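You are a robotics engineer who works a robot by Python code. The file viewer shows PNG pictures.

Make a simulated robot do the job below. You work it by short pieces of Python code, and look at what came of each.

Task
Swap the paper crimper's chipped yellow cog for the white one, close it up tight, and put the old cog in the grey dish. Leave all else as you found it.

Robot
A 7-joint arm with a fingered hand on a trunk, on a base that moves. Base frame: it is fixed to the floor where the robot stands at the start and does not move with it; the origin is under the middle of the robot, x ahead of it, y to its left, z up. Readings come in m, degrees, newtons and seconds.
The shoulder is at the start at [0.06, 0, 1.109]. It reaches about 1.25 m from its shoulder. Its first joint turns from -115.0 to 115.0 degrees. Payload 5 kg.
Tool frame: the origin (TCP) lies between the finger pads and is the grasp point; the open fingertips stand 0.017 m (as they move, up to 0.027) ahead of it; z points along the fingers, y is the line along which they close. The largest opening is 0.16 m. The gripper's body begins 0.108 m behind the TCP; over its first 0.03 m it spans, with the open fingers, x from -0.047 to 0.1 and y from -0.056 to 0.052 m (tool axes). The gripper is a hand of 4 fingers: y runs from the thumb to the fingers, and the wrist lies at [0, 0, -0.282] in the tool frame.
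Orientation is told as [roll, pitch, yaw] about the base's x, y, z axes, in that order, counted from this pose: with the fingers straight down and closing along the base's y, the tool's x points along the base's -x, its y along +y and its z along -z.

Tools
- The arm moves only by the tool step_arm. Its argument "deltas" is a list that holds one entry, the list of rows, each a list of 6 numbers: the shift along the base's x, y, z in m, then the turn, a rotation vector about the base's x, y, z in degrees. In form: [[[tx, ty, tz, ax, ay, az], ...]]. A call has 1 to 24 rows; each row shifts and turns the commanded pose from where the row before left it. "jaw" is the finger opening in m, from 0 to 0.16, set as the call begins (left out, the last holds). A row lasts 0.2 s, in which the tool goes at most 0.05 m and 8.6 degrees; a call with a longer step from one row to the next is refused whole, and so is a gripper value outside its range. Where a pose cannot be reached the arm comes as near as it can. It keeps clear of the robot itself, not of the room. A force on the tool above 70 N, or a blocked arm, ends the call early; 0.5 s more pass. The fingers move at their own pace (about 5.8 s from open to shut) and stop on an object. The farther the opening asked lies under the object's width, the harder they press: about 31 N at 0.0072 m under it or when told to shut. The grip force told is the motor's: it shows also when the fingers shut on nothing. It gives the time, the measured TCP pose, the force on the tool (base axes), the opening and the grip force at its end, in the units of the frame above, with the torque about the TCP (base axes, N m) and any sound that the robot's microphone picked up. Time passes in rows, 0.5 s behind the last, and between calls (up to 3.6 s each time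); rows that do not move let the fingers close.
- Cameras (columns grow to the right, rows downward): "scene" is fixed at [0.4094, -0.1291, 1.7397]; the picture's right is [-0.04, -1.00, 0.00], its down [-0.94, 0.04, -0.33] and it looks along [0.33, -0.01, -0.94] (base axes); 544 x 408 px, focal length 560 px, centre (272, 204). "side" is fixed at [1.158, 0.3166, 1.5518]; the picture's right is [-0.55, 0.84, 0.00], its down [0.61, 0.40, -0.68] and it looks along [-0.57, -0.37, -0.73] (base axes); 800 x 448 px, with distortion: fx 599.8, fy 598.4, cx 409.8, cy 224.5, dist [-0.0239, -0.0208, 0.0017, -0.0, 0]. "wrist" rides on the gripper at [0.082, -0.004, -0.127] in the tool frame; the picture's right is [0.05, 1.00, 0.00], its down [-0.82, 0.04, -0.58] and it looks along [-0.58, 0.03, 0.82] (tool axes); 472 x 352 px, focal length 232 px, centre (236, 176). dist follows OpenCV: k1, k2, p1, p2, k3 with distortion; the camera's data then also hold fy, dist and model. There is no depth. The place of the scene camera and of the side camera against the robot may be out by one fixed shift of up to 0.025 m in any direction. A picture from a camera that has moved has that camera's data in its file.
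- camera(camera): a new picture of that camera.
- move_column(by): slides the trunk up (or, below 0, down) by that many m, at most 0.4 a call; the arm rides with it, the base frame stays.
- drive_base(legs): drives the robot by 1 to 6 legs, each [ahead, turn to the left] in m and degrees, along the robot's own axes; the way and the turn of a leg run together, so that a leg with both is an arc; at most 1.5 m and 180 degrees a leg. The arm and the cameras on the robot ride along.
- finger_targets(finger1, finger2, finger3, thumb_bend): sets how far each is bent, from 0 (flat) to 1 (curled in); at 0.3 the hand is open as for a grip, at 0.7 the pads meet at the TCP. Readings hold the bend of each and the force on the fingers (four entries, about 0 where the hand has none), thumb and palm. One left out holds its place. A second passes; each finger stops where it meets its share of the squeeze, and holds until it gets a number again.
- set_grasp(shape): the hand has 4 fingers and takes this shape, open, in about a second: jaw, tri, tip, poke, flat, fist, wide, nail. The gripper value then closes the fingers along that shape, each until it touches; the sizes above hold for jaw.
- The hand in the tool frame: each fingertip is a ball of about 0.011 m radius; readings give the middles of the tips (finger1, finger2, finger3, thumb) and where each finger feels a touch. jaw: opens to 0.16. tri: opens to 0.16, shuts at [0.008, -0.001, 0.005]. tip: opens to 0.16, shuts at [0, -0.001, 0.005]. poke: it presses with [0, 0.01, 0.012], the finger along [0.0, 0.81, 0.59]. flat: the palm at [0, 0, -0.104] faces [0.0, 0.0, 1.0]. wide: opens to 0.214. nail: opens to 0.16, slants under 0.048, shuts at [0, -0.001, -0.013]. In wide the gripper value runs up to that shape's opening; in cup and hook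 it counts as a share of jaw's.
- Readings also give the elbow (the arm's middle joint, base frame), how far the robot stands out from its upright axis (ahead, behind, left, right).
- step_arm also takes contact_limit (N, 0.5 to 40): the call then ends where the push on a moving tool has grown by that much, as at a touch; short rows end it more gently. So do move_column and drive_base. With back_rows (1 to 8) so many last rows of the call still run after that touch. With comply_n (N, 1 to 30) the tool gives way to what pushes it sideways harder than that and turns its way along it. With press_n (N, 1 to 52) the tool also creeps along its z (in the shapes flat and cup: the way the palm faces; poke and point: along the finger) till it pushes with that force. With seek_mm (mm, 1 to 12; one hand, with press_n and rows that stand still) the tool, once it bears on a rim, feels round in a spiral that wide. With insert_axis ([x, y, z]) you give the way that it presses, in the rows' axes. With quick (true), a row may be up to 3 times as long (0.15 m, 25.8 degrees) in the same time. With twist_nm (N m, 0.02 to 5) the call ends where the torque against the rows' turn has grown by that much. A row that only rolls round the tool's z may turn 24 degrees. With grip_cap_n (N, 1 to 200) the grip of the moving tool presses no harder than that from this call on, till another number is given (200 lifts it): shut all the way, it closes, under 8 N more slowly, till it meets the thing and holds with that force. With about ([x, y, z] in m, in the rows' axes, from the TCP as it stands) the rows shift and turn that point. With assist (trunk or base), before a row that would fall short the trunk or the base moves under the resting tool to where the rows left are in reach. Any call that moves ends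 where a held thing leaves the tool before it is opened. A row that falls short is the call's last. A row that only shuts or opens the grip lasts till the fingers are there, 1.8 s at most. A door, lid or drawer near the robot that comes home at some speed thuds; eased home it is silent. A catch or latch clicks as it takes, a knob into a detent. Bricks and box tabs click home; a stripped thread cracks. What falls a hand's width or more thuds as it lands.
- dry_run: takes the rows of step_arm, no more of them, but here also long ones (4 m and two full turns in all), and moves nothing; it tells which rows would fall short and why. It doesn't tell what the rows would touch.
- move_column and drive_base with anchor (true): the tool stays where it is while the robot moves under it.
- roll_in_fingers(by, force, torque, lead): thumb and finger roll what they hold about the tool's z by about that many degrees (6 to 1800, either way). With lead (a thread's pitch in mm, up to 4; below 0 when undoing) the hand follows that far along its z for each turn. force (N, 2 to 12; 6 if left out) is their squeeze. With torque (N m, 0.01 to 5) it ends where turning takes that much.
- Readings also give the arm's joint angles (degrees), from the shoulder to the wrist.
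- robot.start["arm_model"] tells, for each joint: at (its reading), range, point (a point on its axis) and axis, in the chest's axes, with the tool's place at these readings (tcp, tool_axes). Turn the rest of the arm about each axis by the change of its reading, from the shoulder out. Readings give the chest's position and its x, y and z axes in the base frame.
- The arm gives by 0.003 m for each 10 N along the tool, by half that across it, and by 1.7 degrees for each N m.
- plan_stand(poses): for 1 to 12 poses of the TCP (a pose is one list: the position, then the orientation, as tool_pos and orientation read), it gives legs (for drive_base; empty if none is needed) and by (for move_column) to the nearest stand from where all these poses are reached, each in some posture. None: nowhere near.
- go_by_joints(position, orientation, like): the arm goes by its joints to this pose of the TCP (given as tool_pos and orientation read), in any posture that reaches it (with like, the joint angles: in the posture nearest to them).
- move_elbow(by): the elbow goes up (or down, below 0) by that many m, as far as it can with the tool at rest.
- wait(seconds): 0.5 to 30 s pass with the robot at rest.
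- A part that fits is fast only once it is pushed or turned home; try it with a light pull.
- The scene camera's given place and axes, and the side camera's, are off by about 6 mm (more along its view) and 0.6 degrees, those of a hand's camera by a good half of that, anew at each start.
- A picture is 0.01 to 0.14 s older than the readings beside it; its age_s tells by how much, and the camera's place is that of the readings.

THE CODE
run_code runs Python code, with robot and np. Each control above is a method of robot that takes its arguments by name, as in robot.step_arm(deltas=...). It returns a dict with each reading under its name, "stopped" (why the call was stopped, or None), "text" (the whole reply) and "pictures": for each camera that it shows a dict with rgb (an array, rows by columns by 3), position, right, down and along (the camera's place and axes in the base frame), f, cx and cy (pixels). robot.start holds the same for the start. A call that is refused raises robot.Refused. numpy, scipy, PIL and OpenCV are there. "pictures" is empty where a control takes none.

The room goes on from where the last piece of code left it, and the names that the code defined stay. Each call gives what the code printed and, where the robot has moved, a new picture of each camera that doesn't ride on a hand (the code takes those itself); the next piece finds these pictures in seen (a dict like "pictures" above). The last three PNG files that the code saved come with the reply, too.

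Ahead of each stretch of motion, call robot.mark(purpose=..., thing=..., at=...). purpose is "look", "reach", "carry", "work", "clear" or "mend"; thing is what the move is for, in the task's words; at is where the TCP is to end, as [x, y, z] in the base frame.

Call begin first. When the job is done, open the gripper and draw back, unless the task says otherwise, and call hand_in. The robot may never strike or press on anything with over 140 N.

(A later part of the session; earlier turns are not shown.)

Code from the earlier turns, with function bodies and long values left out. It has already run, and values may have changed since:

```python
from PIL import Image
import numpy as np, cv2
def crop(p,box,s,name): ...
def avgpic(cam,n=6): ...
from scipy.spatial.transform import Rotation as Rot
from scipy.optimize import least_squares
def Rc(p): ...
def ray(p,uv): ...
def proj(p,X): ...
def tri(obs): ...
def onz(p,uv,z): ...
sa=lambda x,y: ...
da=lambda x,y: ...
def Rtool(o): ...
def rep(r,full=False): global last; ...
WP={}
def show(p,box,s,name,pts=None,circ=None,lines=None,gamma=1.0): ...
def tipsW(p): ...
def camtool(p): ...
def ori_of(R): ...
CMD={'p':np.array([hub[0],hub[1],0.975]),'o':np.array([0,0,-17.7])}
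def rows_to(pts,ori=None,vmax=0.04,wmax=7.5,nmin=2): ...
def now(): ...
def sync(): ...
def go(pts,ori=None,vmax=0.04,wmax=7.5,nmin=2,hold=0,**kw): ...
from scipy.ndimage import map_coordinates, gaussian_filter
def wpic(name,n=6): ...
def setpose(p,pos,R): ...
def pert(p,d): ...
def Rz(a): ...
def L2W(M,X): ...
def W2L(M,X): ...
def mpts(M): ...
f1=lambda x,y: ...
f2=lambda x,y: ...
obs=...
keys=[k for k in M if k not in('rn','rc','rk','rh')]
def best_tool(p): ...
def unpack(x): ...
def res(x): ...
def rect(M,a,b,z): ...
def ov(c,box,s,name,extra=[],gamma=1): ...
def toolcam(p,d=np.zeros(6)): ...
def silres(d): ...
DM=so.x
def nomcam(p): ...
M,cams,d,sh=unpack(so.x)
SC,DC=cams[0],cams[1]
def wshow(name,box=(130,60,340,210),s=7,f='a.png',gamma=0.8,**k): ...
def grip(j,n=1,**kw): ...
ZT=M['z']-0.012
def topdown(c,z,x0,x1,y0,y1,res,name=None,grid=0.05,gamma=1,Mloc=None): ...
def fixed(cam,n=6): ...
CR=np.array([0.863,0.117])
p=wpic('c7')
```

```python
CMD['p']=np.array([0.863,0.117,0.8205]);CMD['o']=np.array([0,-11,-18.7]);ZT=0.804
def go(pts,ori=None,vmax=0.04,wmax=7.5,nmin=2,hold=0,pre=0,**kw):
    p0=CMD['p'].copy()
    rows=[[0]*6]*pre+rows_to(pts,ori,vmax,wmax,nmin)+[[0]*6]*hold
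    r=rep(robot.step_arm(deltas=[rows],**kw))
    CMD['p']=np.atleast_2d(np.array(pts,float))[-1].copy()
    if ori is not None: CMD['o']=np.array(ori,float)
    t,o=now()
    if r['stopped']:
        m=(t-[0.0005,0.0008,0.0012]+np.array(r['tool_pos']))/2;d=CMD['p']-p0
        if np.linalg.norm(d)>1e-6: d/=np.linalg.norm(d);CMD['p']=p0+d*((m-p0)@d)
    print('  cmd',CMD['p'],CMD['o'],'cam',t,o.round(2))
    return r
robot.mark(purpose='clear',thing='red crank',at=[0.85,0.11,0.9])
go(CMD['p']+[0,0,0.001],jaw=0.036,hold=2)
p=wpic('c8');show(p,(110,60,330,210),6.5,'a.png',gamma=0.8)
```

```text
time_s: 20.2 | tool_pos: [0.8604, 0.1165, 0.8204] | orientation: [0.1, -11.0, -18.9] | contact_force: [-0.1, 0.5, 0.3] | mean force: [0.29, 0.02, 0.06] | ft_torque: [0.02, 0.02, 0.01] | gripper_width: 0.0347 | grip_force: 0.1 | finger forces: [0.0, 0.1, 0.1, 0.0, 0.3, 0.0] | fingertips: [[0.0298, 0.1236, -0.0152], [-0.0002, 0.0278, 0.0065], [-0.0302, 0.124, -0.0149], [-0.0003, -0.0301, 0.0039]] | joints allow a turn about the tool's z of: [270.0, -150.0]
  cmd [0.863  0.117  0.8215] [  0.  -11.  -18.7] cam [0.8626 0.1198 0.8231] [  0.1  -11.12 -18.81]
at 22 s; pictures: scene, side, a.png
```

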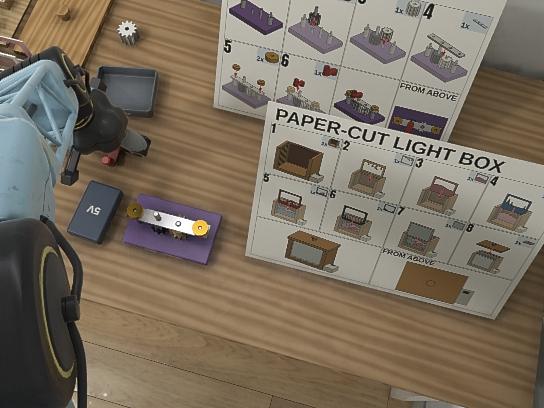

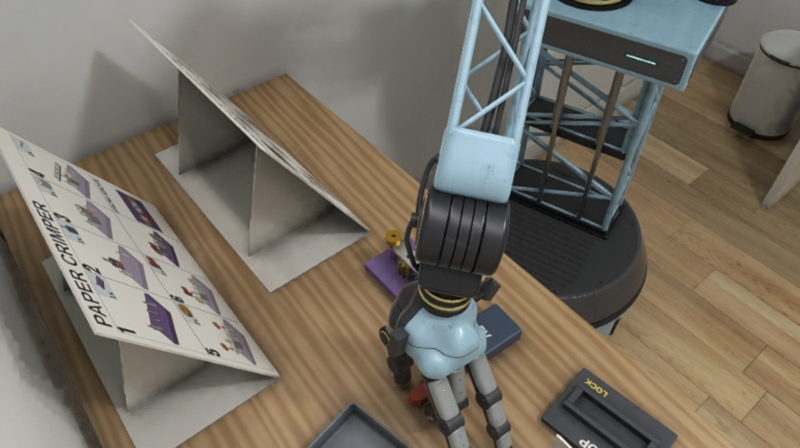

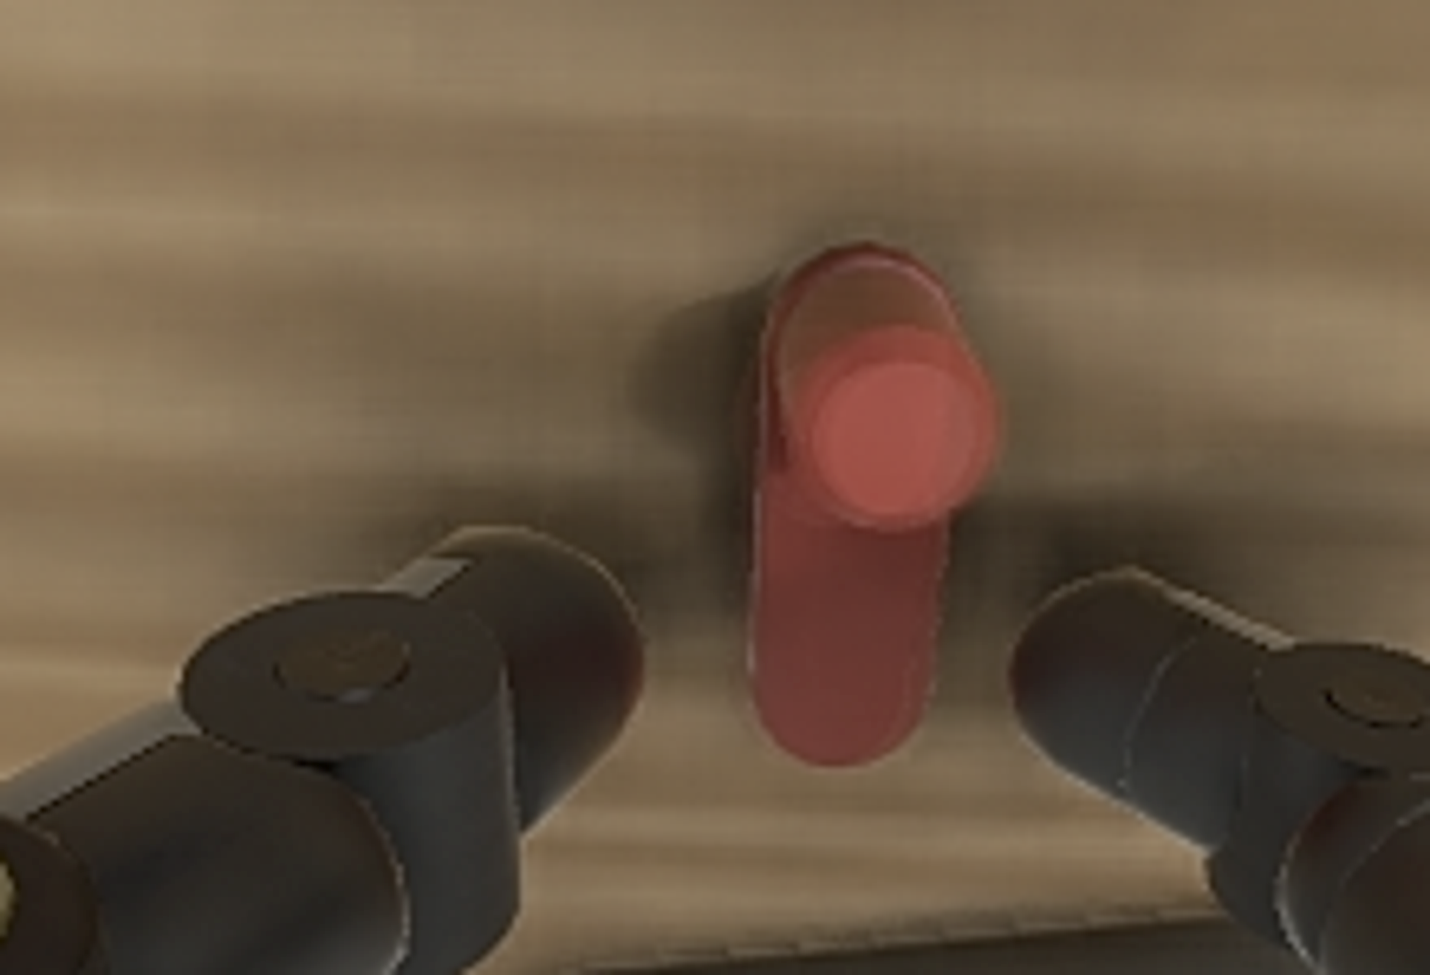

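```python
YW=M['yaw']-90
nL=L2W(M,[0,M['s'],M['zN']])
robot.mark(purpose='reach',thing='left thumb nut',at=list(nL))
print(robot.dry_run(deltas=[rows_to([[0.863,0.117,0.905],[nL[0],nL[1],0.915]],[0,0,YW])])['text'])
r=go([[0.863,0.117,0.905],[nL[0],nL[1],0.915]],[0,0,YW],jaw=0.04,hold=2);print(r['joint angles'])
p=wpic('n1');ov(nomcam(p),(130,20,350,200),6,'a.png',gamma=0.8)
show(p,(0,0,472,352),3,'b.png')
```

```text
every row is in reach
fingertips at the last pose, as now bent (base frame): [[0.847, 0.059, 0.928], [0.748, 0.06, 0.907], [0.829, 0.002, 0.928], [0.691, 0.078, 0.909]]
time_s: 25.0 | tool_pos: [0.7207, 0.0677, 0.914] | orientation: [0.1, 0.1, -108.1] | contact_force: [-0.9, 0.3, 0.0] | mean force: [-0.27, 0.03, 0.02] | ft_torque: [0.0, -0.04, 0.01] | gripper_width: 0.0392 | grip_force: 0.0 | finger forces: [0.0, 0.0, 0.0, 0.1, 0.1, 0.0] | fingertips: [[0.0291, 0.1249, -0.0151], [0.0005, 0.0293, 0.0053], [-0.0302, 0.124, -0.0149], [0.0, -0.0325, 0.0035]] | joints allow a turn about the tool's z of: [200.0, -240.0]
  cmd [0.7205 0.0685 0.915 ] [   0.        0.     -107.9174] cam [0.7209 0.0682 0.9166] [   0.13    0.02 -108.02]
[-12.0, 34.1, -8.1, 102.5, 6.7, 43.7, 18.5]
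at 25 s; pictures: scene, side, a.png, b.png
```

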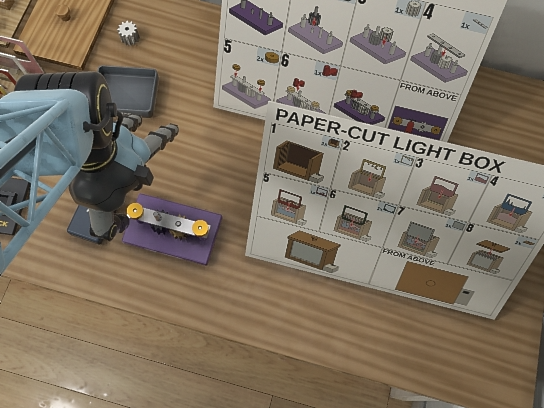

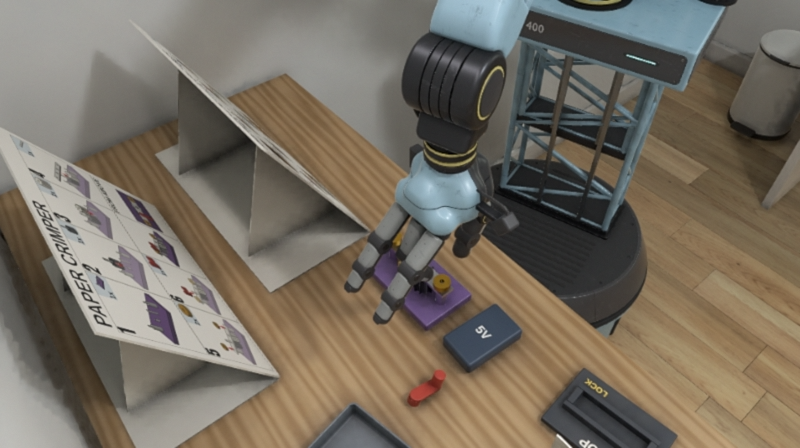

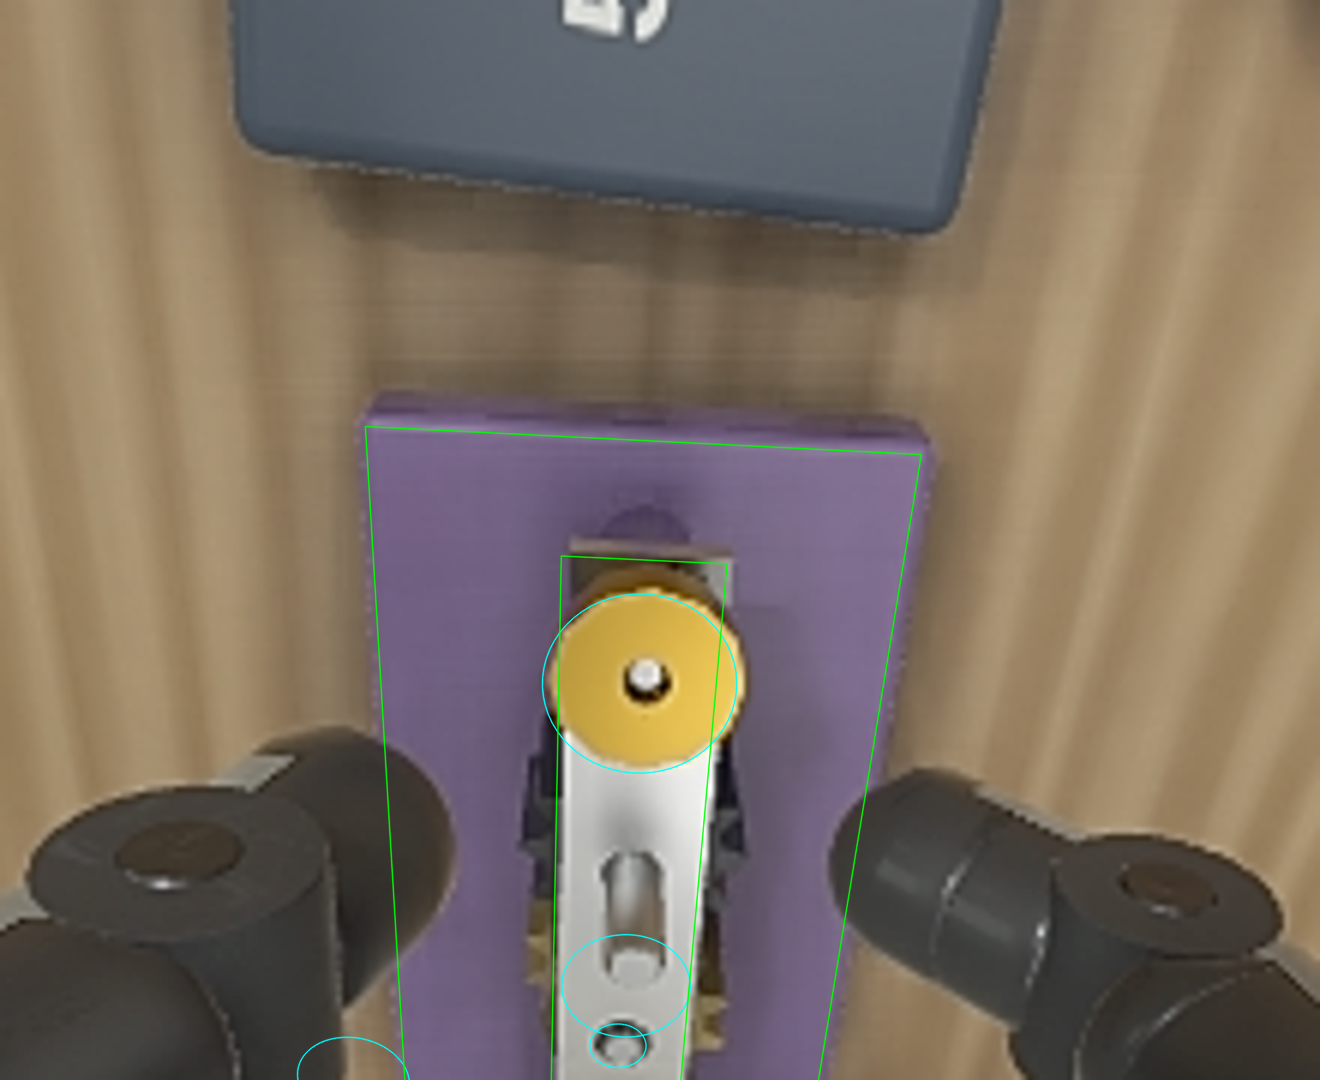

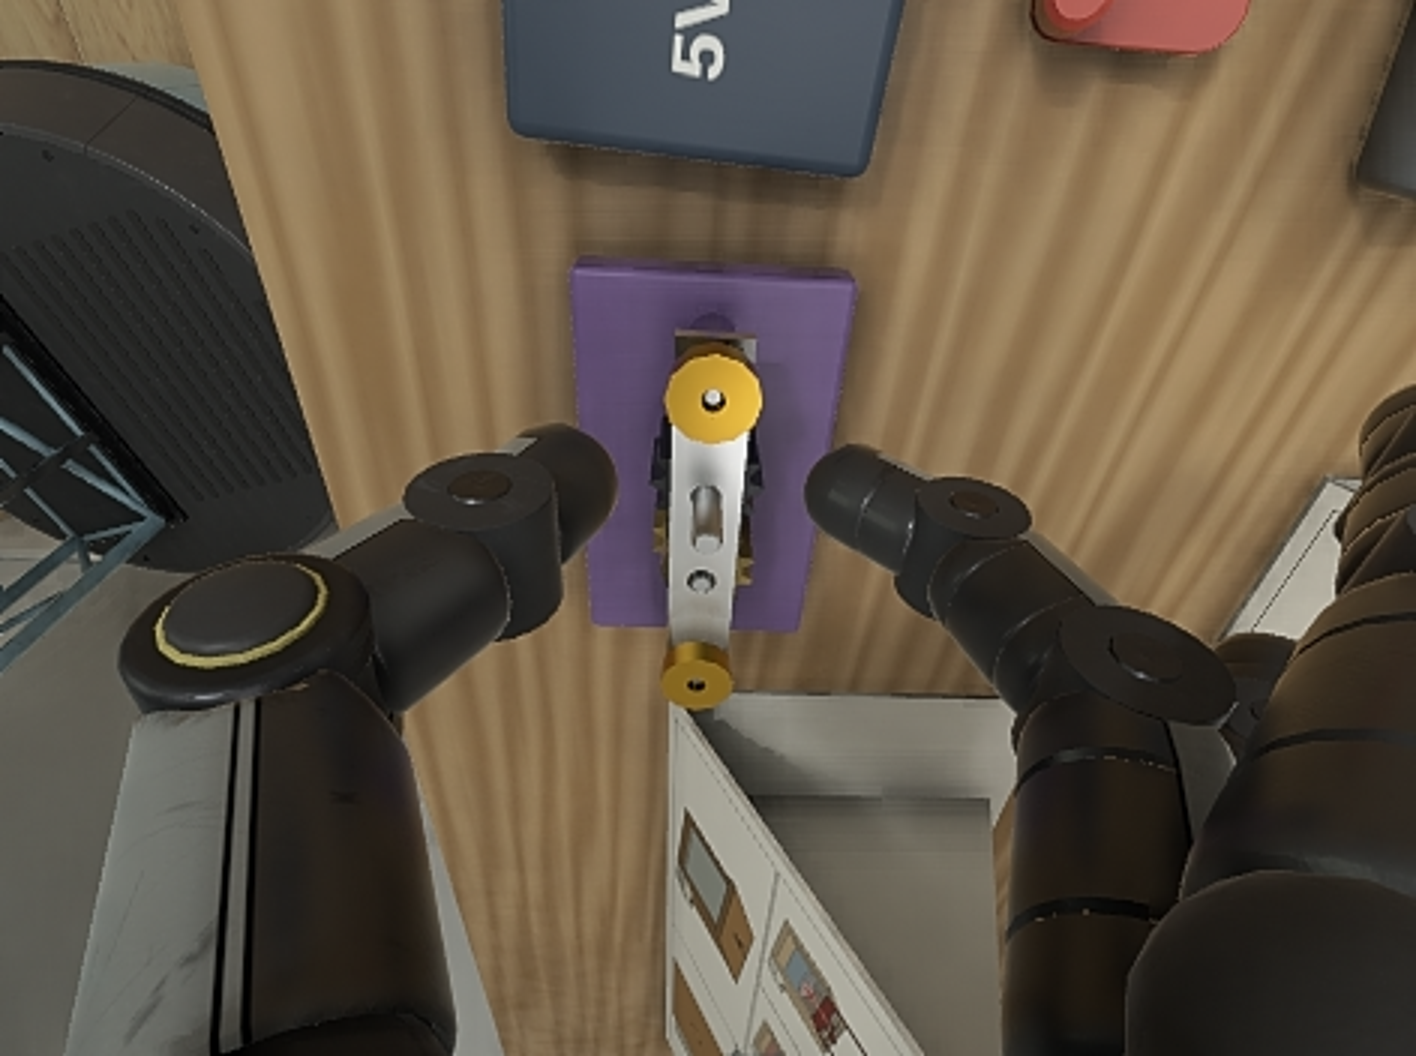

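```python
def edgefit(c,curves,x0,R=(2.0,1.2,1.0),prior=None,chan=None,minq=4,verbose=False):
    # curves(x)-> list of Nx3 world polylines
    img=c['rgb'].astype(float)
    if chan is not None: img=(img@np.array(chan,float))[...,None]
    x=np.array(x0,float)
    for Rr in R:
        U=[proj(c,k) for k in curves(x)];N=[]
        for u in U:
            t=np.gradient(u,axis=0);t/=np.linalg.norm(t,axis=1)[:,None];N.append(np.c_[t[:,1],-t[:,0]])
        U=np.vstack(U);N=np.vstack(N);s=np.arange(-Rr-0.5,Rr+0.51,0.1)
        Q=U[:,None]+N[:,None]*s[None,:,None]-0.5
        pr=np.stack([map_coordinates(img[...,k],[Q[...,1],Q[...,0]],order=3,mode='nearest') for k in range(img.shape[2])],-1)
        g=np.linalg.norm(pr[:,10:]-pr[:,:-10],axis=-1);ss=s[5:-5];j=g.argmax(1);q=g.max(1)
        ok=(j>0)&(j<len(ss)-1)&(q>minq);tg=U+N*ss[j][:,None];w=ok*np.sqrt(np.minimum(q,25)/25)
        def f(y):
            e=((np.vstack([proj(c,k) for k in curves(y)])-tg)*N).sum(1)*w/0.25
            return e if prior is None else np.r_[e,prior(y)]
        so=least_squares(f,x,loss='cauchy',x_scale='jac');x=so.x
    if verbose: print('edges',ok.sum(),'/',len(ok),'med',np.median(np.abs(so.fun[:len(ok)][ok]))*0.25)
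    return x
def circ(cn,r,a0=0,a1=360,n=60):
    t=np.radians(np.linspace(a0,a1,n));return np.array(cn)+r*np.c_[np.cos(t),np.sin(t),0*t]
def fitcirc(c,cn,r,arcs=((0,360),),**k):
    x=edgefit(c,lambda x:[circ([x[0],x[1],cn[2]],x[2],*a) for a in arcs],[cn[0],cn[1],r],**k);return np.array([x[0],x[1],cn[2]]),x[2]
f3=lambda x,y:np.array([130+x/6,20+y/6]);f4=lambda x,y:np.array([110+x/6.5,60+y/6.5]);f6=lambda x,y:np.array([110+x/6.5,40+y/6.5])
obs=obs[:4]+[(WP['n1'],dict(nutL=f3(648,679),pin=f3(623,1044),nutR=np.array([696,685])/3,bNL=f3(364,421),bFL=f3(934,449),bNR=np.array([591,626])/3,bFR=np.array([799,633])/3,pNL=f3(570,553))),
 (WP['c4'],dict(nutR=f4(141,593),pin=f4(524,553),bNR=f4(48,48),bNL=f4(1334,108),pNR=f4(38,443),pNL=f4(1298,493))),
 (WP['c6'],dict(nutR=f6(259,571),nutL=f6(1122,606),pin=f6(574,548),bNR=f6(175,125),bNL=f6(1250,175),pNR=f6(167,448),pNL=f6(1221,494)))]
for p,o in obs[2:]:
    c=nomcam(p)
    for k in ('nutL','nutR'):
        if k in o:
            cn,rr=fitcirc(c,onz(c,o[k],nL[2]),0.013);print(k,proj(c,cn)-o[k],rr,cn);o[k]=proj(c,cn)
def best_tool(p):
    t,R=camtool(p);return ((t-R@[0,0,-0.001])+p['tcp']+2*p['cmd'][0])/4,Rot.from_matrix([R,Rtool(p['ori'])]).mean().as_matrix()
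def nomcam(p,dm=None):
    t,R=best_tool(p);c=toolcam(p,DM if dm is None else dm);return setpose(p,t+R@c['position'],R@Rc(c))
def unpack(x):
    m=dict(M);m.update(zip(keys,x[:len(keys)]));d=x[len(keys):-9].reshape(-1,6);sh=x[-9:-6];dm=x[-6:]
    return m,[pert(p,dd+np.r_[sh,0,0,0]) if i<2 else pert(nomcam(p,dm),dd) for i,((p,o),dd) in enumerate(zip(obs,d))],d,sh,dm
def res(x):
    m,cams,d,sh,dm=unpack(x);mp=mpts(m);out=[]
    for c,(p,o) in zip(cams,obs):
        for k,uv in o.items(): out+=list((proj(c,L2W(m,mp[k]))-uv)/(0.6 if k[0]=='b' else 0.15 if k[0]=='n' else 0.3))
    for i in range(len(obs)): out+=list(d[i]/(np.r_[[0.006]*3,[0.008]*3] if i<2 else np.r_[[0.0005]*3,[0.001]*3]))
    return np.r_[out,sh/0.02,silres(dm)]
x0=np.r_[[M[k] for k in keys],np.zeros(6*len(obs)),sh,DM]
so=least_squares(res,x0,x_scale=0.001)
M,cams,d,sh,DM=unpack(so.x);print(so.cost,{k:round(float(v),4) for k,v in M.items()},d,sh,DM)
for k,v in mpts(M).items():print(k,L2W(M,v))
SC,DC=cams[:2]
show(cams[4],(205,100,270,245),9,'a.png',gamma=0.9)
show(WP['n1'],(220,155,252,202),24,'b.png',gamma=2)
show(fixed('scene'),(120,190,220,250),12,'c.png',gamma=1)
```

```text
nutL [ 0.2846 -0.1398] 0.012632053375575866 [0.7201 0.0684 0.8665]
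nutR [-0.0684  0.295 ] 0.012875329045841058 [ 0.6865 -0.0367  0.8665]
nutL [ 0.0775 -0.3052] 0.01253881395476623 [0.7204 0.0687 0.8665]
nutR [-0.0198  0.2155] 0.01283645599817145 [ 0.6869 -0.0363  0.8665]
nutL [-0.1414  0.6359] 0.012886561625930593 [0.7216 0.0688 0.8665]
nutR [0.1998 0.178 ] 0.012845604021063092 [ 0.6875 -0.0363  0.8665]
nutR [0.1366 0.2171] 0.012914824727270732 [ 0.6876 -0.0366  0.8665]
nutL [0.1459 0.1585] 0.012629724554355591 [0.7206 0.0688 0.8665]
nutR [-0.1534  0.3499] 0.012827824425313826 [ 0.6873 -0.0359  0.8665]
42.219434706364844 {'x': 0.7043, 'y': 0.0162, 'z': 0.817, 'yaw': -17.7666, 'bx': 0.0434, 'by': 0.074, 'zP': 0.0368, 'px': 0.0112, 'py': 0.0683, 's': 0.0552, 'rn': 0.013, 'zN': 0.0488, 'g': 0.0169, 'zC': 0.0651, 'rc': 0.009, 'zK': 0.0876, 'kx': -0.0341, 'ky': 0.0174, 'rk': 0.007, 'rh': 0.0048} [[-0.0034 -0.0019 -0.0015 -0.0049  0.0011 -0.0023]
 [ 0.0045  0.0014  0.0003 -0.0034 -0.0034 -0.0021]
 [ 0.0006 -0.     -0.0002  0.0002 -0.0007  0.0002]
 [ 0.0003  0.0001  0.0004  0.0002  0.0001 -0.0002]
 [-0.0003  0.     -0.0003  0.0001  0.0003  0.0003]
 [-0.0003  0.0001 -0.0005 -0.0001  0.0003  0.    ]
 [-0.0003 -0.0001  0.0005 -0.      0.     -0.0004]] [ 0.0126 -0.005  -0.0133] [-0.002  -0.0021  0.0039 -0.0052  0.0015 -0.0035]
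nutL [0.7211 0.0687 0.8658]
nutR [ 0.6874 -0.0363  0.8658]
pin [0.6991 0.0001 0.8539]
knob [0.6771 0.0432 0.9046]
hub [0.7094 0.0323 0.8822]
bFL [0.7682 0.0734 0.817 ]
bFR [ 0.723  -0.0675  0.817 ]
bNR [ 0.6403 -0.041   0.817 ]
bNL [0.6855 0.0999 0.817 ]
pNR [ 0.6728 -0.0454  0.8539]
pNL [0.7145 0.0847 0.8539]
at 25 s; pictures: a.png, b.png, c.png
```

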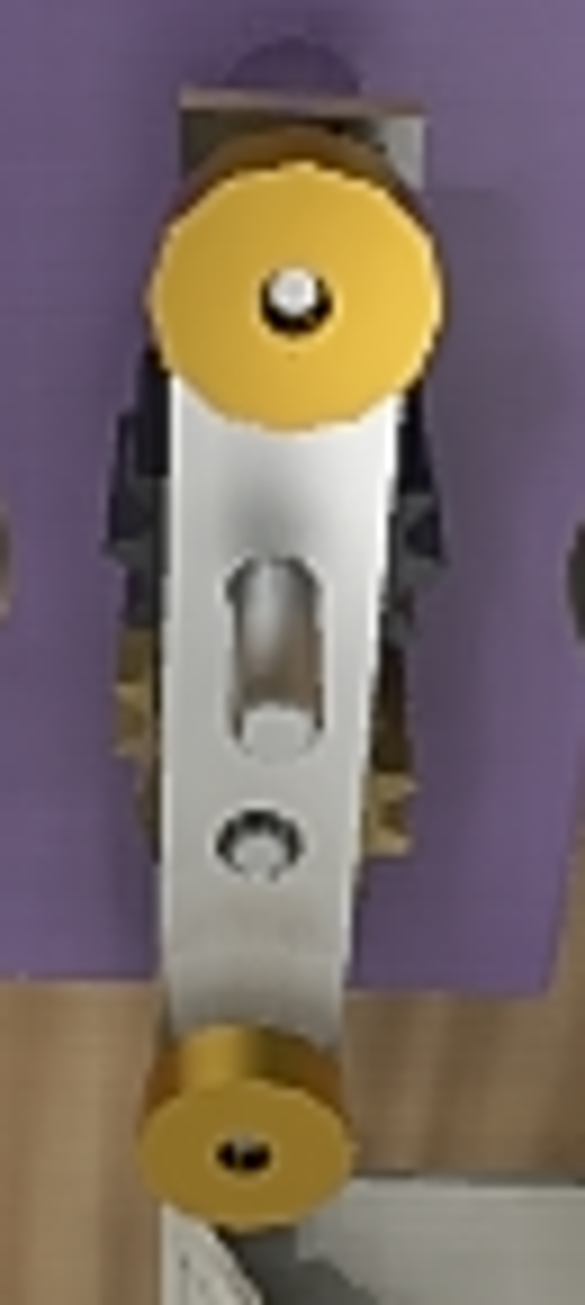

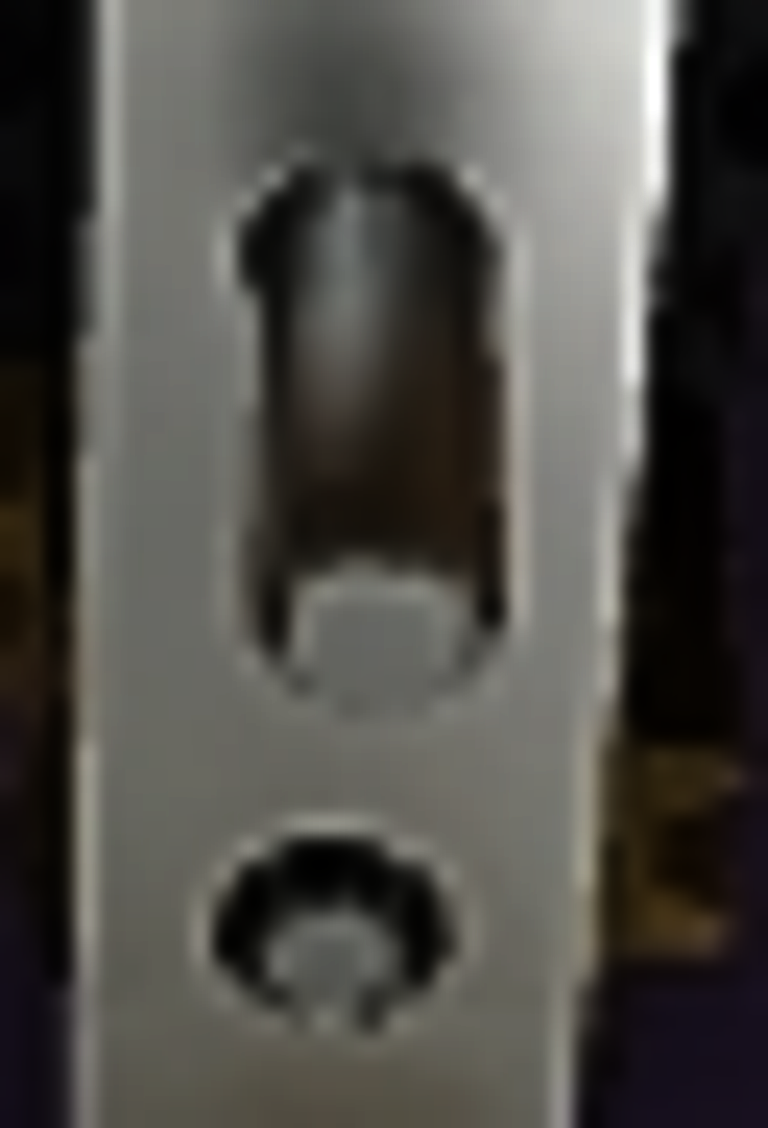

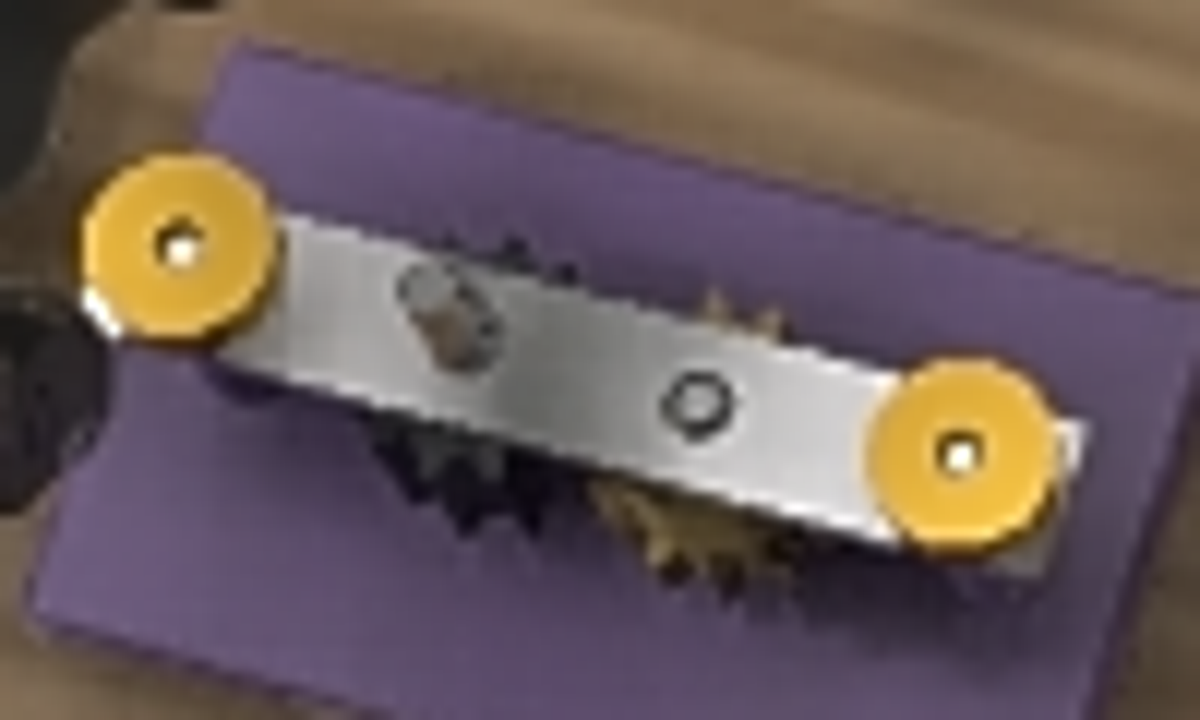

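```python
YW=M['yaw']-90
nL=L2W(M,[0,M['s'],M['zN']]);nR=L2W(M,[0,-M['s'],M['zN']])
go([nL[0],nL[1],0.8665],[0,0,YW],vmax=0.018,hold=1)
p=wpic('n2');ov(nomcam(p),(160,90,320,220),8,'a.png',gamma=0.8)
c=nomcam(p);cn,rr=fitcirc(c,nL,0.013);t,R=best_tool(p);print(cn,rr,(cn-t)@R)
```

```text
time_s: 26.3 | tool_pos: [0.7227, 0.0703, 0.8647] | orientation: [0.0, 0.1, -108.0] | contact_force: [-0.1, 1.1, -0.4] | ft_torque: [-0.01, -0.02, 0.05] | gripper_width: 0.0392 | grip_force: 0.0 | finger forces: [0.0, 0.0, 0.1, 0.0, 0.0, 0.1] | fingertips: [[0.0291, 0.1249, -0.0151], [0.0005, 0.0293, 0.0053], [-0.0302, 0.124, -0.0149], [0.0, -0.0325, 0.0035]] | joints allow a turn about the tool's z of: [200.0, -240.0]
  cmd [0.7211 0.0687 0.8665] [   0.        0.     -107.7666] cam [0.7219 0.0691 0.8662] [   0.07   -0.03 -107.99]
[0.7215 0.0668 0.8658] 0.012947209636262834 [-0.0024  0.0006 -0.0001]
at 26 s; pictures: scene, side, a.png
```

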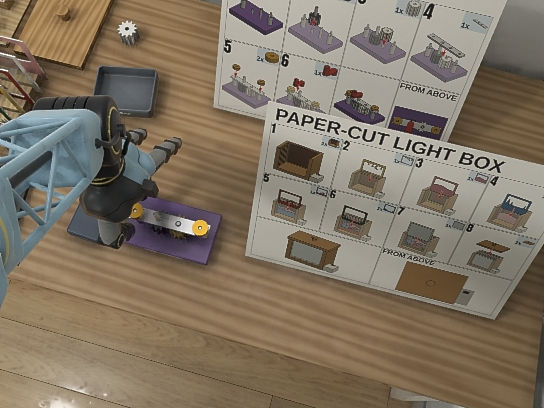

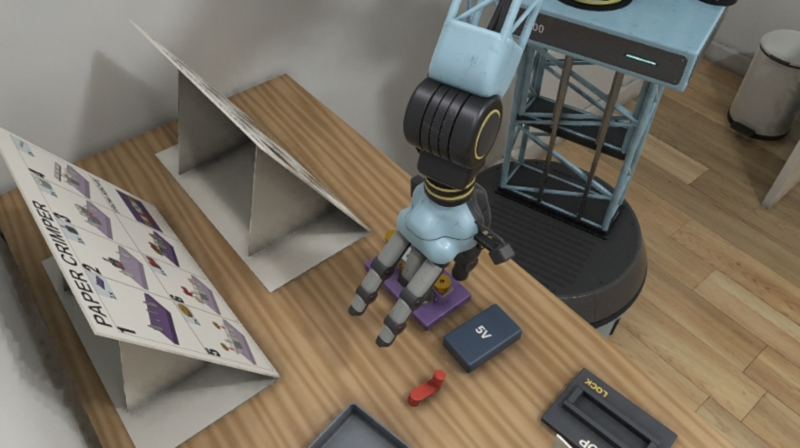

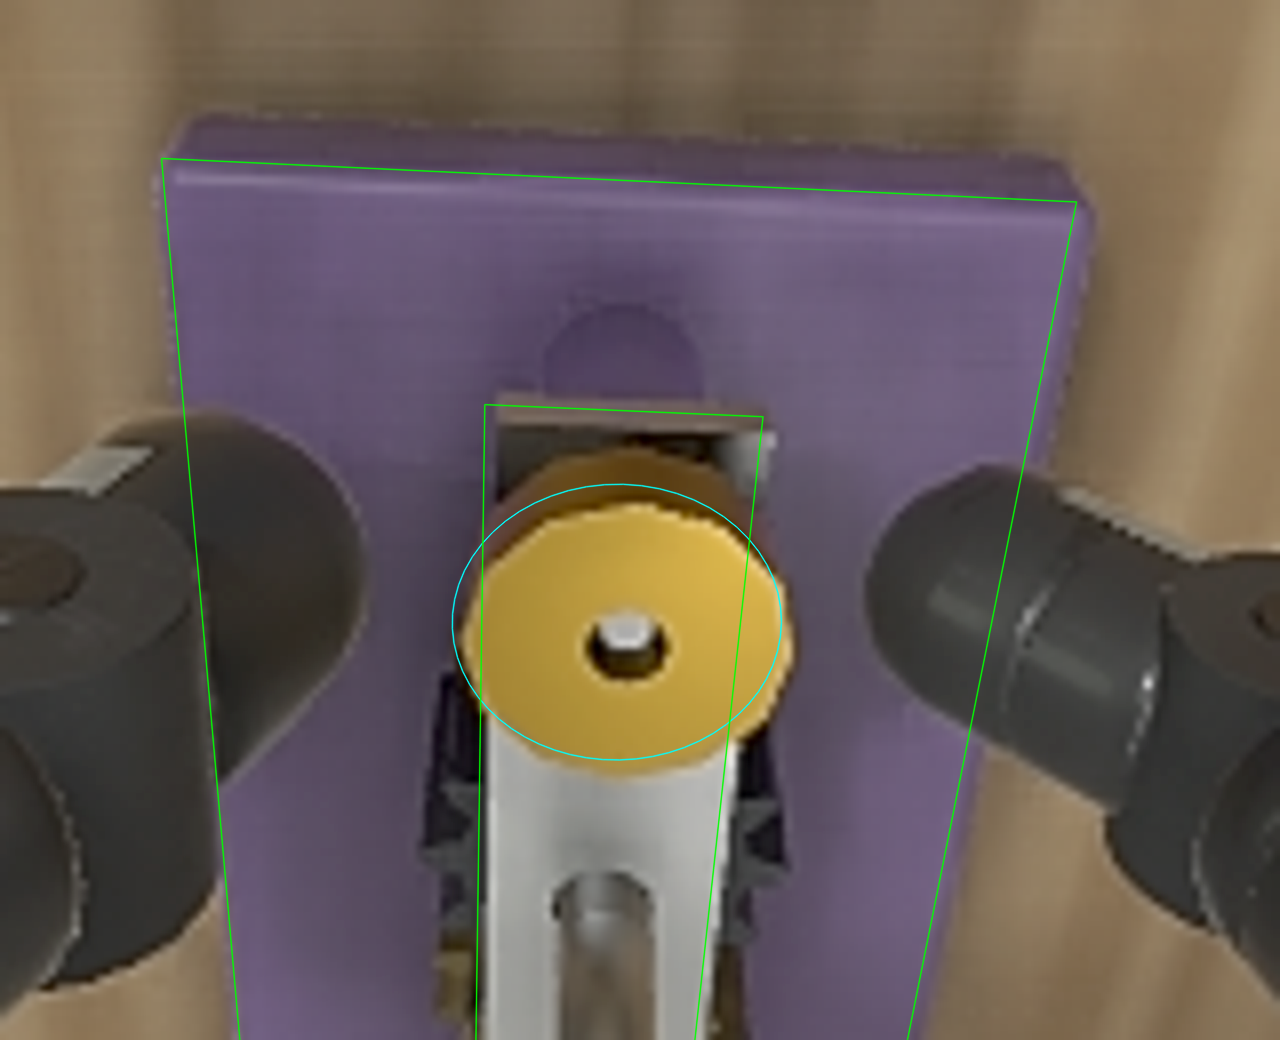

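```python
M.update(rho=0.0015,hb=0.012,ex=0.0436,ey=0.0742)
def base_edges(m,cpos):
    C=W2L(m,cpos);rho=m['rho'];out=[]
    for ax,sg in [(0,1),(0,-1),(1,1),(1,-1)]:
        h=[m['ex'],m['ey']];o=1-ax
        z=-m['hb']+rho if C[ax]*sg>h[ax] else -rho
        P=np.zeros((40,3));P[:,ax]=sg*(h[ax]-rho);P[:,o]=np.linspace(-h[o]+0.004,h[o]-0.004,40);P[:,2]=z
        v=P[0]-C;v[o]=0;n=np.zeros(3);n[ax]=-v[2];n[2]=v[ax];n/=np.linalg.norm(n);n*=np.sign(n[ax])*sg
        out.append(L2W(m,P+rho*n))
    return out
def purple(c,X):
    uv=proj(c,X)-0.5;col=np.stack([map_coordinates(c['rgb'][...,k].astype(float),[uv[:,1],uv[:,0]],order=1) for k in range(3)],-1)
    return (col[:,2]-col[:,1])/(col.sum(1)/3+5)
def base_mask(c,m):
    out=[]
    for e,(ax,sg) in zip(base_edges(m,c['position']),[(0,1),(0,-1),(1,1),(1,-1)]):
        n=Rz(m['yaw'])[:,ax]*sg*0.004
        out.append((purple(c,e-n)>0.05)&(purple(c,e+n)<-0.22))
    return out
def track(p,extra=None,c0=None,rot=0.0015,verbose=True):
    c=nomcam(p) if c0 is None else c0;t,R=best_tool(p)
    mk=base_mask(c,M)
    cur=[e[k] for e,k in zip(base_edges(M,c['position']),mk) if k.sum()>2]+(extra or [])
    # the world is moved against the camera
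    def curves(x): 
        Rr=Rot.from_rotvec(x[3:]).as_matrix();return [(e-t-x[:3])@Rr+t for e in cur]
    x=edgefit(c,curves,np.zeros(6),R=(3.5,2,1.2,1.0),prior=lambda x:x/np.r_[[0.003]*3,[rot]*3],verbose=verbose)
    Rr=Rot.from_rotvec(x[3:]).as_matrix()
    c2=setpose(p,Rr@(c['position']-t)+t+x[:3],Rr@Rc(c));c2['T']=t+x[:3];c2['R']=Rr@R
    if verbose: print([int(k.sum()) for k in mk],'tool',c2['T'],ori_of(c2['R']).round(2),'minus cmd',(c2['T']-p['cmd'][0])*1000,'minus read',(c2['T']-p['tcp'])*1000)
    return c2
nuts=[circ(nL,0.0128),circ(nR,0.0128)]
TR={}
for k in ['c1','c2','c3','c4','c5','c6','n1','n2']:
    print(k);TR[k]=track(WP[k],nuts);track(WP[k])
c=TR['n2'];show(c,(160,90,320,280),6,'a.png',lines=base_edges(M,c['position'])+nuts)
print((nL-c['T'])@c['R'])
```

```text
c1
edges 161 / 181 med 0.19237768898309782
[40, 5, 9, 7] tool [0.7112 0.0343 0.9736] [ -0.79  -0.17 -17.81] minus cmd [ 1.8472  1.0321 -1.3643] minus read [-0.3364  2.0028 -0.7643]
edges 58 / 61 med 0.3029263166841628
[40, 5, 9, 7] tool [0.711  0.0324 0.9739] [ -0.15   0.12 -18.24] minus cmd [ 1.686  -0.8427 -1.1177] minus read [-0.4976  0.128  -0.5177]
c2
edges 155 / 175 med 0.17329275698685215
[10, 27, 5, 13] tool [0.7076 0.0354 0.9203] [ -1.     0.57 -17.73] minus cmd [1.3951 0.8709 0.3139] minus read [0.7951 1.1709 0.4139]
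edges 48 / 55 med 0.11787417481642137
[10, 27, 5, 13] tool [0.7061 0.0339 0.9202] [ -0.29   0.06 -17.48] minus cmd [-0.1015 -0.605   0.2409] minus read [-0.7015 -0.305   0.3409]
c3
edges 149 / 190 med 0.17077286868022284
[2, 40, 8, 22] tool [0.7081 0.033  0.8825] [ -0.95   0.52 -18.59] minus cmd [-0.3879  0.2074 -1.5092] minus read [ 1.2121  1.0074 -1.1092]
edges 67 / 70 med 0.09714557839656418
[2, 40, 8, 22] tool [0.7094 0.0313 0.8827] [ -0.25  -0.36 -18.47] minus cmd [ 0.8897 -1.5066 -1.2604] minus read [ 2.4897 -0.7066 -0.8604]
c4
edges 157 / 186 med 0.1852108624994892
[0, 40, 5, 21] tool [0.7092 0.0328 0.8817] [ -0.78   0.5  -18.51] minus cmd [-0.2773 -0.1902 -1.4736] minus read [ 1.1227  0.2098 -1.3736]
edges 64 / 66 med 0.09237291101738215
[0, 40, 5, 21] tool [0.7106 0.0313 0.882 ] [ -0.24  -0.37 -18.43] minus cmd [ 1.0746 -1.656  -1.1961] minus read [ 2.4746 -1.256  -1.0961]
c5
edges 153 / 187 med 0.19846736354264963
[1, 40, 6, 21] tool [0.7088 0.0339 0.8885] [ -1.03  -1.07 -18.79] minus cmd [-0.6978  0.8563 -0.652 ] minus read [-0.6978  0.6563 -0.452 ]
edges 65 / 67 med 0.10179889390154842
[1, 40, 6, 21] tool [0.7104 0.0318 0.8887] [ -0.2   -0.36 -18.43] minus cmd [ 0.8682 -1.193  -0.5015] minus read [ 0.8682 -1.393  -0.3015]
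c6
edges 172 / 182 med 0.19062574477164573
[8, 37, 4, 13] tool [0.7092 0.0329 0.9222] [ -0.5    0.51 -18.57] minus cmd [-0.2714 -0.0523  1.0497] minus read [0.6286 0.3477 0.5497]
edges 50 / 62 med 0.12473794305050032
[8, 37, 4, 13] tool [0.7082 0.0321 0.9216] [ -0.32   0.08 -18.44] minus cmd [-1.3258 -0.9219  0.4399] minus read [-0.4258 -0.5219 -0.0601]
n1
edges 189 / 225 med 0.20042033859943414
[27, 24, 28, 26] tool [0.7201 0.0684 0.9151] [   0.39    0.21 -108.02] minus cmd [-0.4017 -0.0584  0.0722] minus read [-0.6028  0.7222  1.0722]
edges 87 / 105 med 0.15042183726934025
[27, 24, 28, 26] tool [0.7203 0.0737 0.9066] [   1.14   -3.26 -107.7 ] minus cmd [-0.1791  5.1923 -8.4487] minus read [-0.3802  5.9729 -7.4487]
n2
edges 177 / 185 med 0.21499981903506055
[5, 20, 40, 0] tool [0.7207 0.0686 0.862 ] [   0.73   -0.88 -107.87] minus cmd [-0.4312 -0.1258 -4.5498] minus read [-2.0294 -1.6817 -2.7498]
edges 61 / 65 med 0.17031225486557416
[5, 20, 40, 0] tool [0.7202 0.067  0.8596] [   0.04    0.03 -107.81] minus cmd [-0.8932 -1.7042 -6.8925] minus read [-2.4914 -3.2601 -5.0925]
[ 0.0002  0.0004 -0.0039]
at 26 s; pictures: a.png
```

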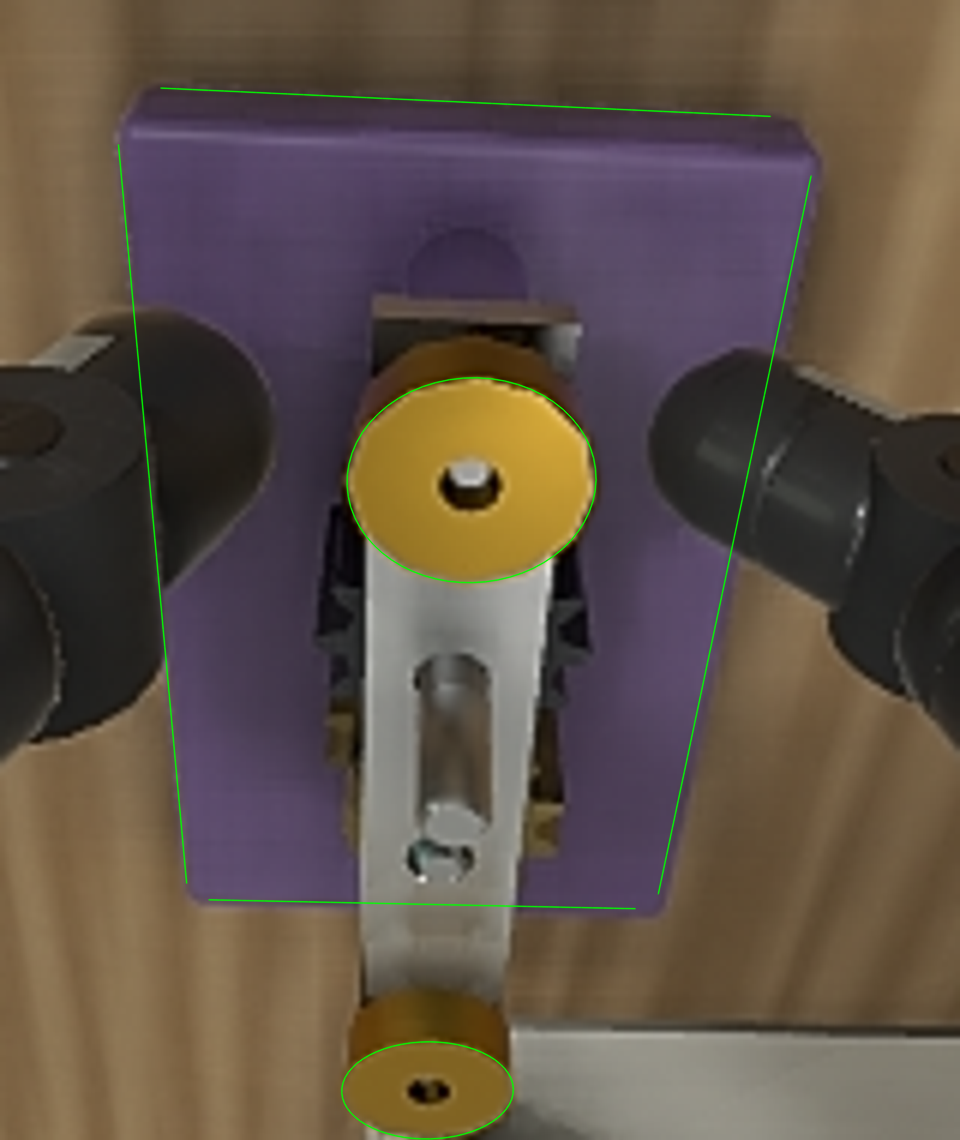

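```python
from scipy.ndimage import spline_filter
_ic={}
def chans(c):
    k=id(c['rgb'])
    if k not in _ic:
        im=c['rgb'].astype(float)
        _ic[k]=(c['rgb'],{'rgb':[spline_filter(im[...,i]) for i in range(3)],'br':[spline_filter(im[...,2]-0.5*im[...,0]-0.25*im[...,1])],'rg':[spline_filter(im[...,0]-1.25*im[...,1])],'yb':[spline_filter(im[...,0]-im[...,2])]})
    return _ic[k][1]
def find_edges(c,cur,Rr,minq=4):
    out=[]
    for X,ch in cur:
        U=proj(c,X);t=np.gradient(U,axis=0);t/=np.linalg.norm(t,axis=1)[:,None]+1e-12;N=np.c_[t[:,1],-t[:,0]]
        s=np.arange(-Rr-0.5,Rr+0.51,0.1);Q=U[:,None]+N[:,None]*s[None,:,None]-0.5
        pr=np.stack([map_coordinates(im,[Q[...,1],Q[...,0]],order=3,mode='nearest',prefilter=False) for im in chans(c)[ch]],-1)
        g=np.linalg.norm(pr[:,10:]-pr[:,:-10],axis=-1);ss=s[5:-5];j=g.argmax(1);q=g.max(1)
        ok=(j>0)&(j<len(ss)-1)&(q>minq)
        out.append(np.c_[U+N*ss[j][:,None],N,ok*np.sqrt(np.minimum(q,25)/25)])
    return np.vstack(out)
def eres(c,cur,E):
    e=((proj(c,np.vstack([X for X,ch in cur]))-E[:,:2])*E[:,2:4]).sum(1)/0.3
    return np.sign(e)*np.sqrt(np.log1p(e*e))*E[:,4]*0.6
def multifit(fn,x0,prior,R=(3,2,1.2,1.2)):
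    x=np.array(x0,float)
    for Rr in R:
        Es=[find_edges(c,cur,Rr) for c,cur in fn(x)]
        so=least_squares(lambda y:np.concatenate([eres(c,cur,E) for (c,cur),E in zip(fn(y),Es)]+[prior(y)]),x,x_scale='jac',max_nfev=30);x=so.x
    multifit.sd=np.sqrt(np.diag(np.linalg.pinv(so.jac.T@so.jac)));multifit.cost=so.cost
    return x
def moved(p,x,dm=None):
    t,R=p.get('_bt') or p.setdefault('_bt',best_tool(p));R=Rot.from_rotvec(x[3:]).as_matrix()@R;t=t+x[:3]
    c=toolcam(p,DM if dm is None else dm);c=setpose(p,t+R@c['position'],R@Rc(c));c['T']=t;c['R']=R;return c
def bcur(m,c,mk): return [(e[k],'br') for e,k in zip(base_edges(m,c['position']),mk) if k.sum()>2]
def ncur(m,which='LR'): return [(circ(L2W(m,[0,sg*m['s'],m['zN']]),m['rn'],n=40),'rgb') for sg,w in((1,'L'),(-1,'R')) if w in which]
def base_mask(c,m):
    out=[]
    for e,(ax,sg) in zip(base_edges(m,c['position']),[(0,1),(0,-1),(1,1),(1,-1)]):
        n=Rz(m['yaw'])[:,ax]*sg*0.005
        out.append((purple(c,e-n)>0.05)&(purple(c,e+n*1.3)<-0.17))
    return out
names=['c1','c2','c3','c4','c5','c6','n1','n2'];wh=['LR','LR','R','R','R','LR','LR','LR']
mks=[base_mask(nomcam(WP[k]),M) for k in names];k2=['x','y','z','yaw','ex','ey','hb','zN','rn']
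def fn(x):
    m=dict(M);m.update(zip(k2,x));out=[]
    for i,k in enumerate(names):
        c=moved(WP[k],x[15+6*i:21+6*i],x[9:15]);out.append((c,bcur(m,c,mks[i])+ncur(m,wh[i])))
    return out
x=multifit(fn,np.r_[[M[k] for k in k2],DM,np.zeros(48)],lambda x:np.r_[silres(x[9:15]),x[15:]/np.tile([0.0007,0.0007,0.001]+[0.001]*3,8),(x[6]-0.012)/0.001,(x[7]-0.0488)/0.0005])
print(dict(zip(k2,x.round(4))),x[9:15],x[15:].reshape(-1,6)*1000,multifit.sd[:15],multifit.cost,[[int(k.sum()) for k in m] for m in mks])
M.update(zip(k2,x));DM=x[9:15]
TR={k:c for k,(c,_) in zip(names,fn(x))}
nL=L2W(M,[0,M['s'],M['zN']]);nR=L2W(M,[0,-M['s'],M['zN']])
for k,c in TR.items(): print(k,'true-cmd',((c['T']-c['cmd'][0])*1000).round(1),'true-read',((c['T']-c['tcp'])*1000).round(1),'true-cam',((c['T']-camtool(WP[k])[0])*1000).round(1))
c=TR['n2'];show(c,(160,90,320,290),6,'a.png',lines=base_edges(M,c['position'])+[a for a,b in ncur(M)])
print(nL,(nL-c['T'])@c['R'])
```

```text
{'x': np.float64(0.7044), 'y': np.float64(0.0162), 'z': np.float64(0.8175), 'yaw': np.float64(-17.8078), 'ex': np.float64(0.045), 'ey': np.float64(0.0752), 'hb': np.float64(0.0136), 'zN': np.float64(0.0489), 'rn': np.float64(0.0128)} [-0.0013 -0.0023  0.0041 -0.006  -0.0022 -0.0027] [[ 0.779  -0.0084  0.3951  0.0527 -0.3922 -0.2511]
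 [ 0.4457  0.0118  0.5471 -0.0223  0.0624  0.1644]
 [-0.2524 -0.0413 -0.2212 -0.0571  0.0861  0.2073]
 [ 0.0867 -0.1583 -0.4583  0.0546 -0.098  -0.0446]
 [-0.3786 -0.1016  0.1665  0.0423 -0.0153 -0.052 ]
 [-0.1737 -0.0609  1.0436  0.2895 -0.1455 -0.4891]
 [-0.1559 -0.363  -0.4313 -0.0206  0.1492  0.3442]
 [-0.3494  0.7227 -1.0408  0.3103 -0.0234  0.0759]] [0.0004 0.0003 0.0007 0.1797 0.0001 0.0001 0.0006 0.0003 0.     0.0004
 0.0004 0.0005 0.001  0.0016 0.0031] 104.92020826793544 [[40, 40, 23, 23], [11, 40, 21, 22], [5, 40, 22, 22], [0, 40, 22, 22], [1, 40, 22, 22], [8, 40, 23, 22], [28, 24, 40, 27], [30, 20, 40, 25]]
c1 true-cmd [ 1.5 -0.1  0. ] true-read [-0.7  0.8  0.6] true-cam [ 0.8 -0.6 -0.2]
c2 true-cmd [0.8 0.1 0.8] true-read [0.2 0.4 0.9] true-cam [-0.1 -0.5 -1.4]
c3 true-cmd [-0.5 -0.2 -0.6] true-read [ 1.1  0.6 -0.2] true-cam [-1.2 -0.5 -0.4]
c4 true-cmd [-0.3 -0.2 -0.4] true-read [ 1.1  0.2 -0.3] true-cam [-0.1 -0.3 -1.6]
c5 true-cmd [-0.5  0.2  0.3] true-read [-0.5  0.   0.5] true-cam [-0.  -0.9 -1.4]
c6 true-cmd [-0.5 -0.1  1.3] true-read [0.4 0.3 0.8] true-cam [ 0.  -0.4 -0.2]
n1 true-cmd [ 0.  -0.6 -0.5] true-read [-0.2  0.2  0.5] true-cam [-0.4 -0.4 -2.1]
n2 true-cmd [ 0.2  1.2 -1.8] true-read [-1.3 -0.4 -0. ] true-cam [-0.5  0.9 -1.5]
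[0.7212 0.0687 0.8663] [-0.0012  0.0003 -0.0017]
at 26 s; pictures: a.png
```

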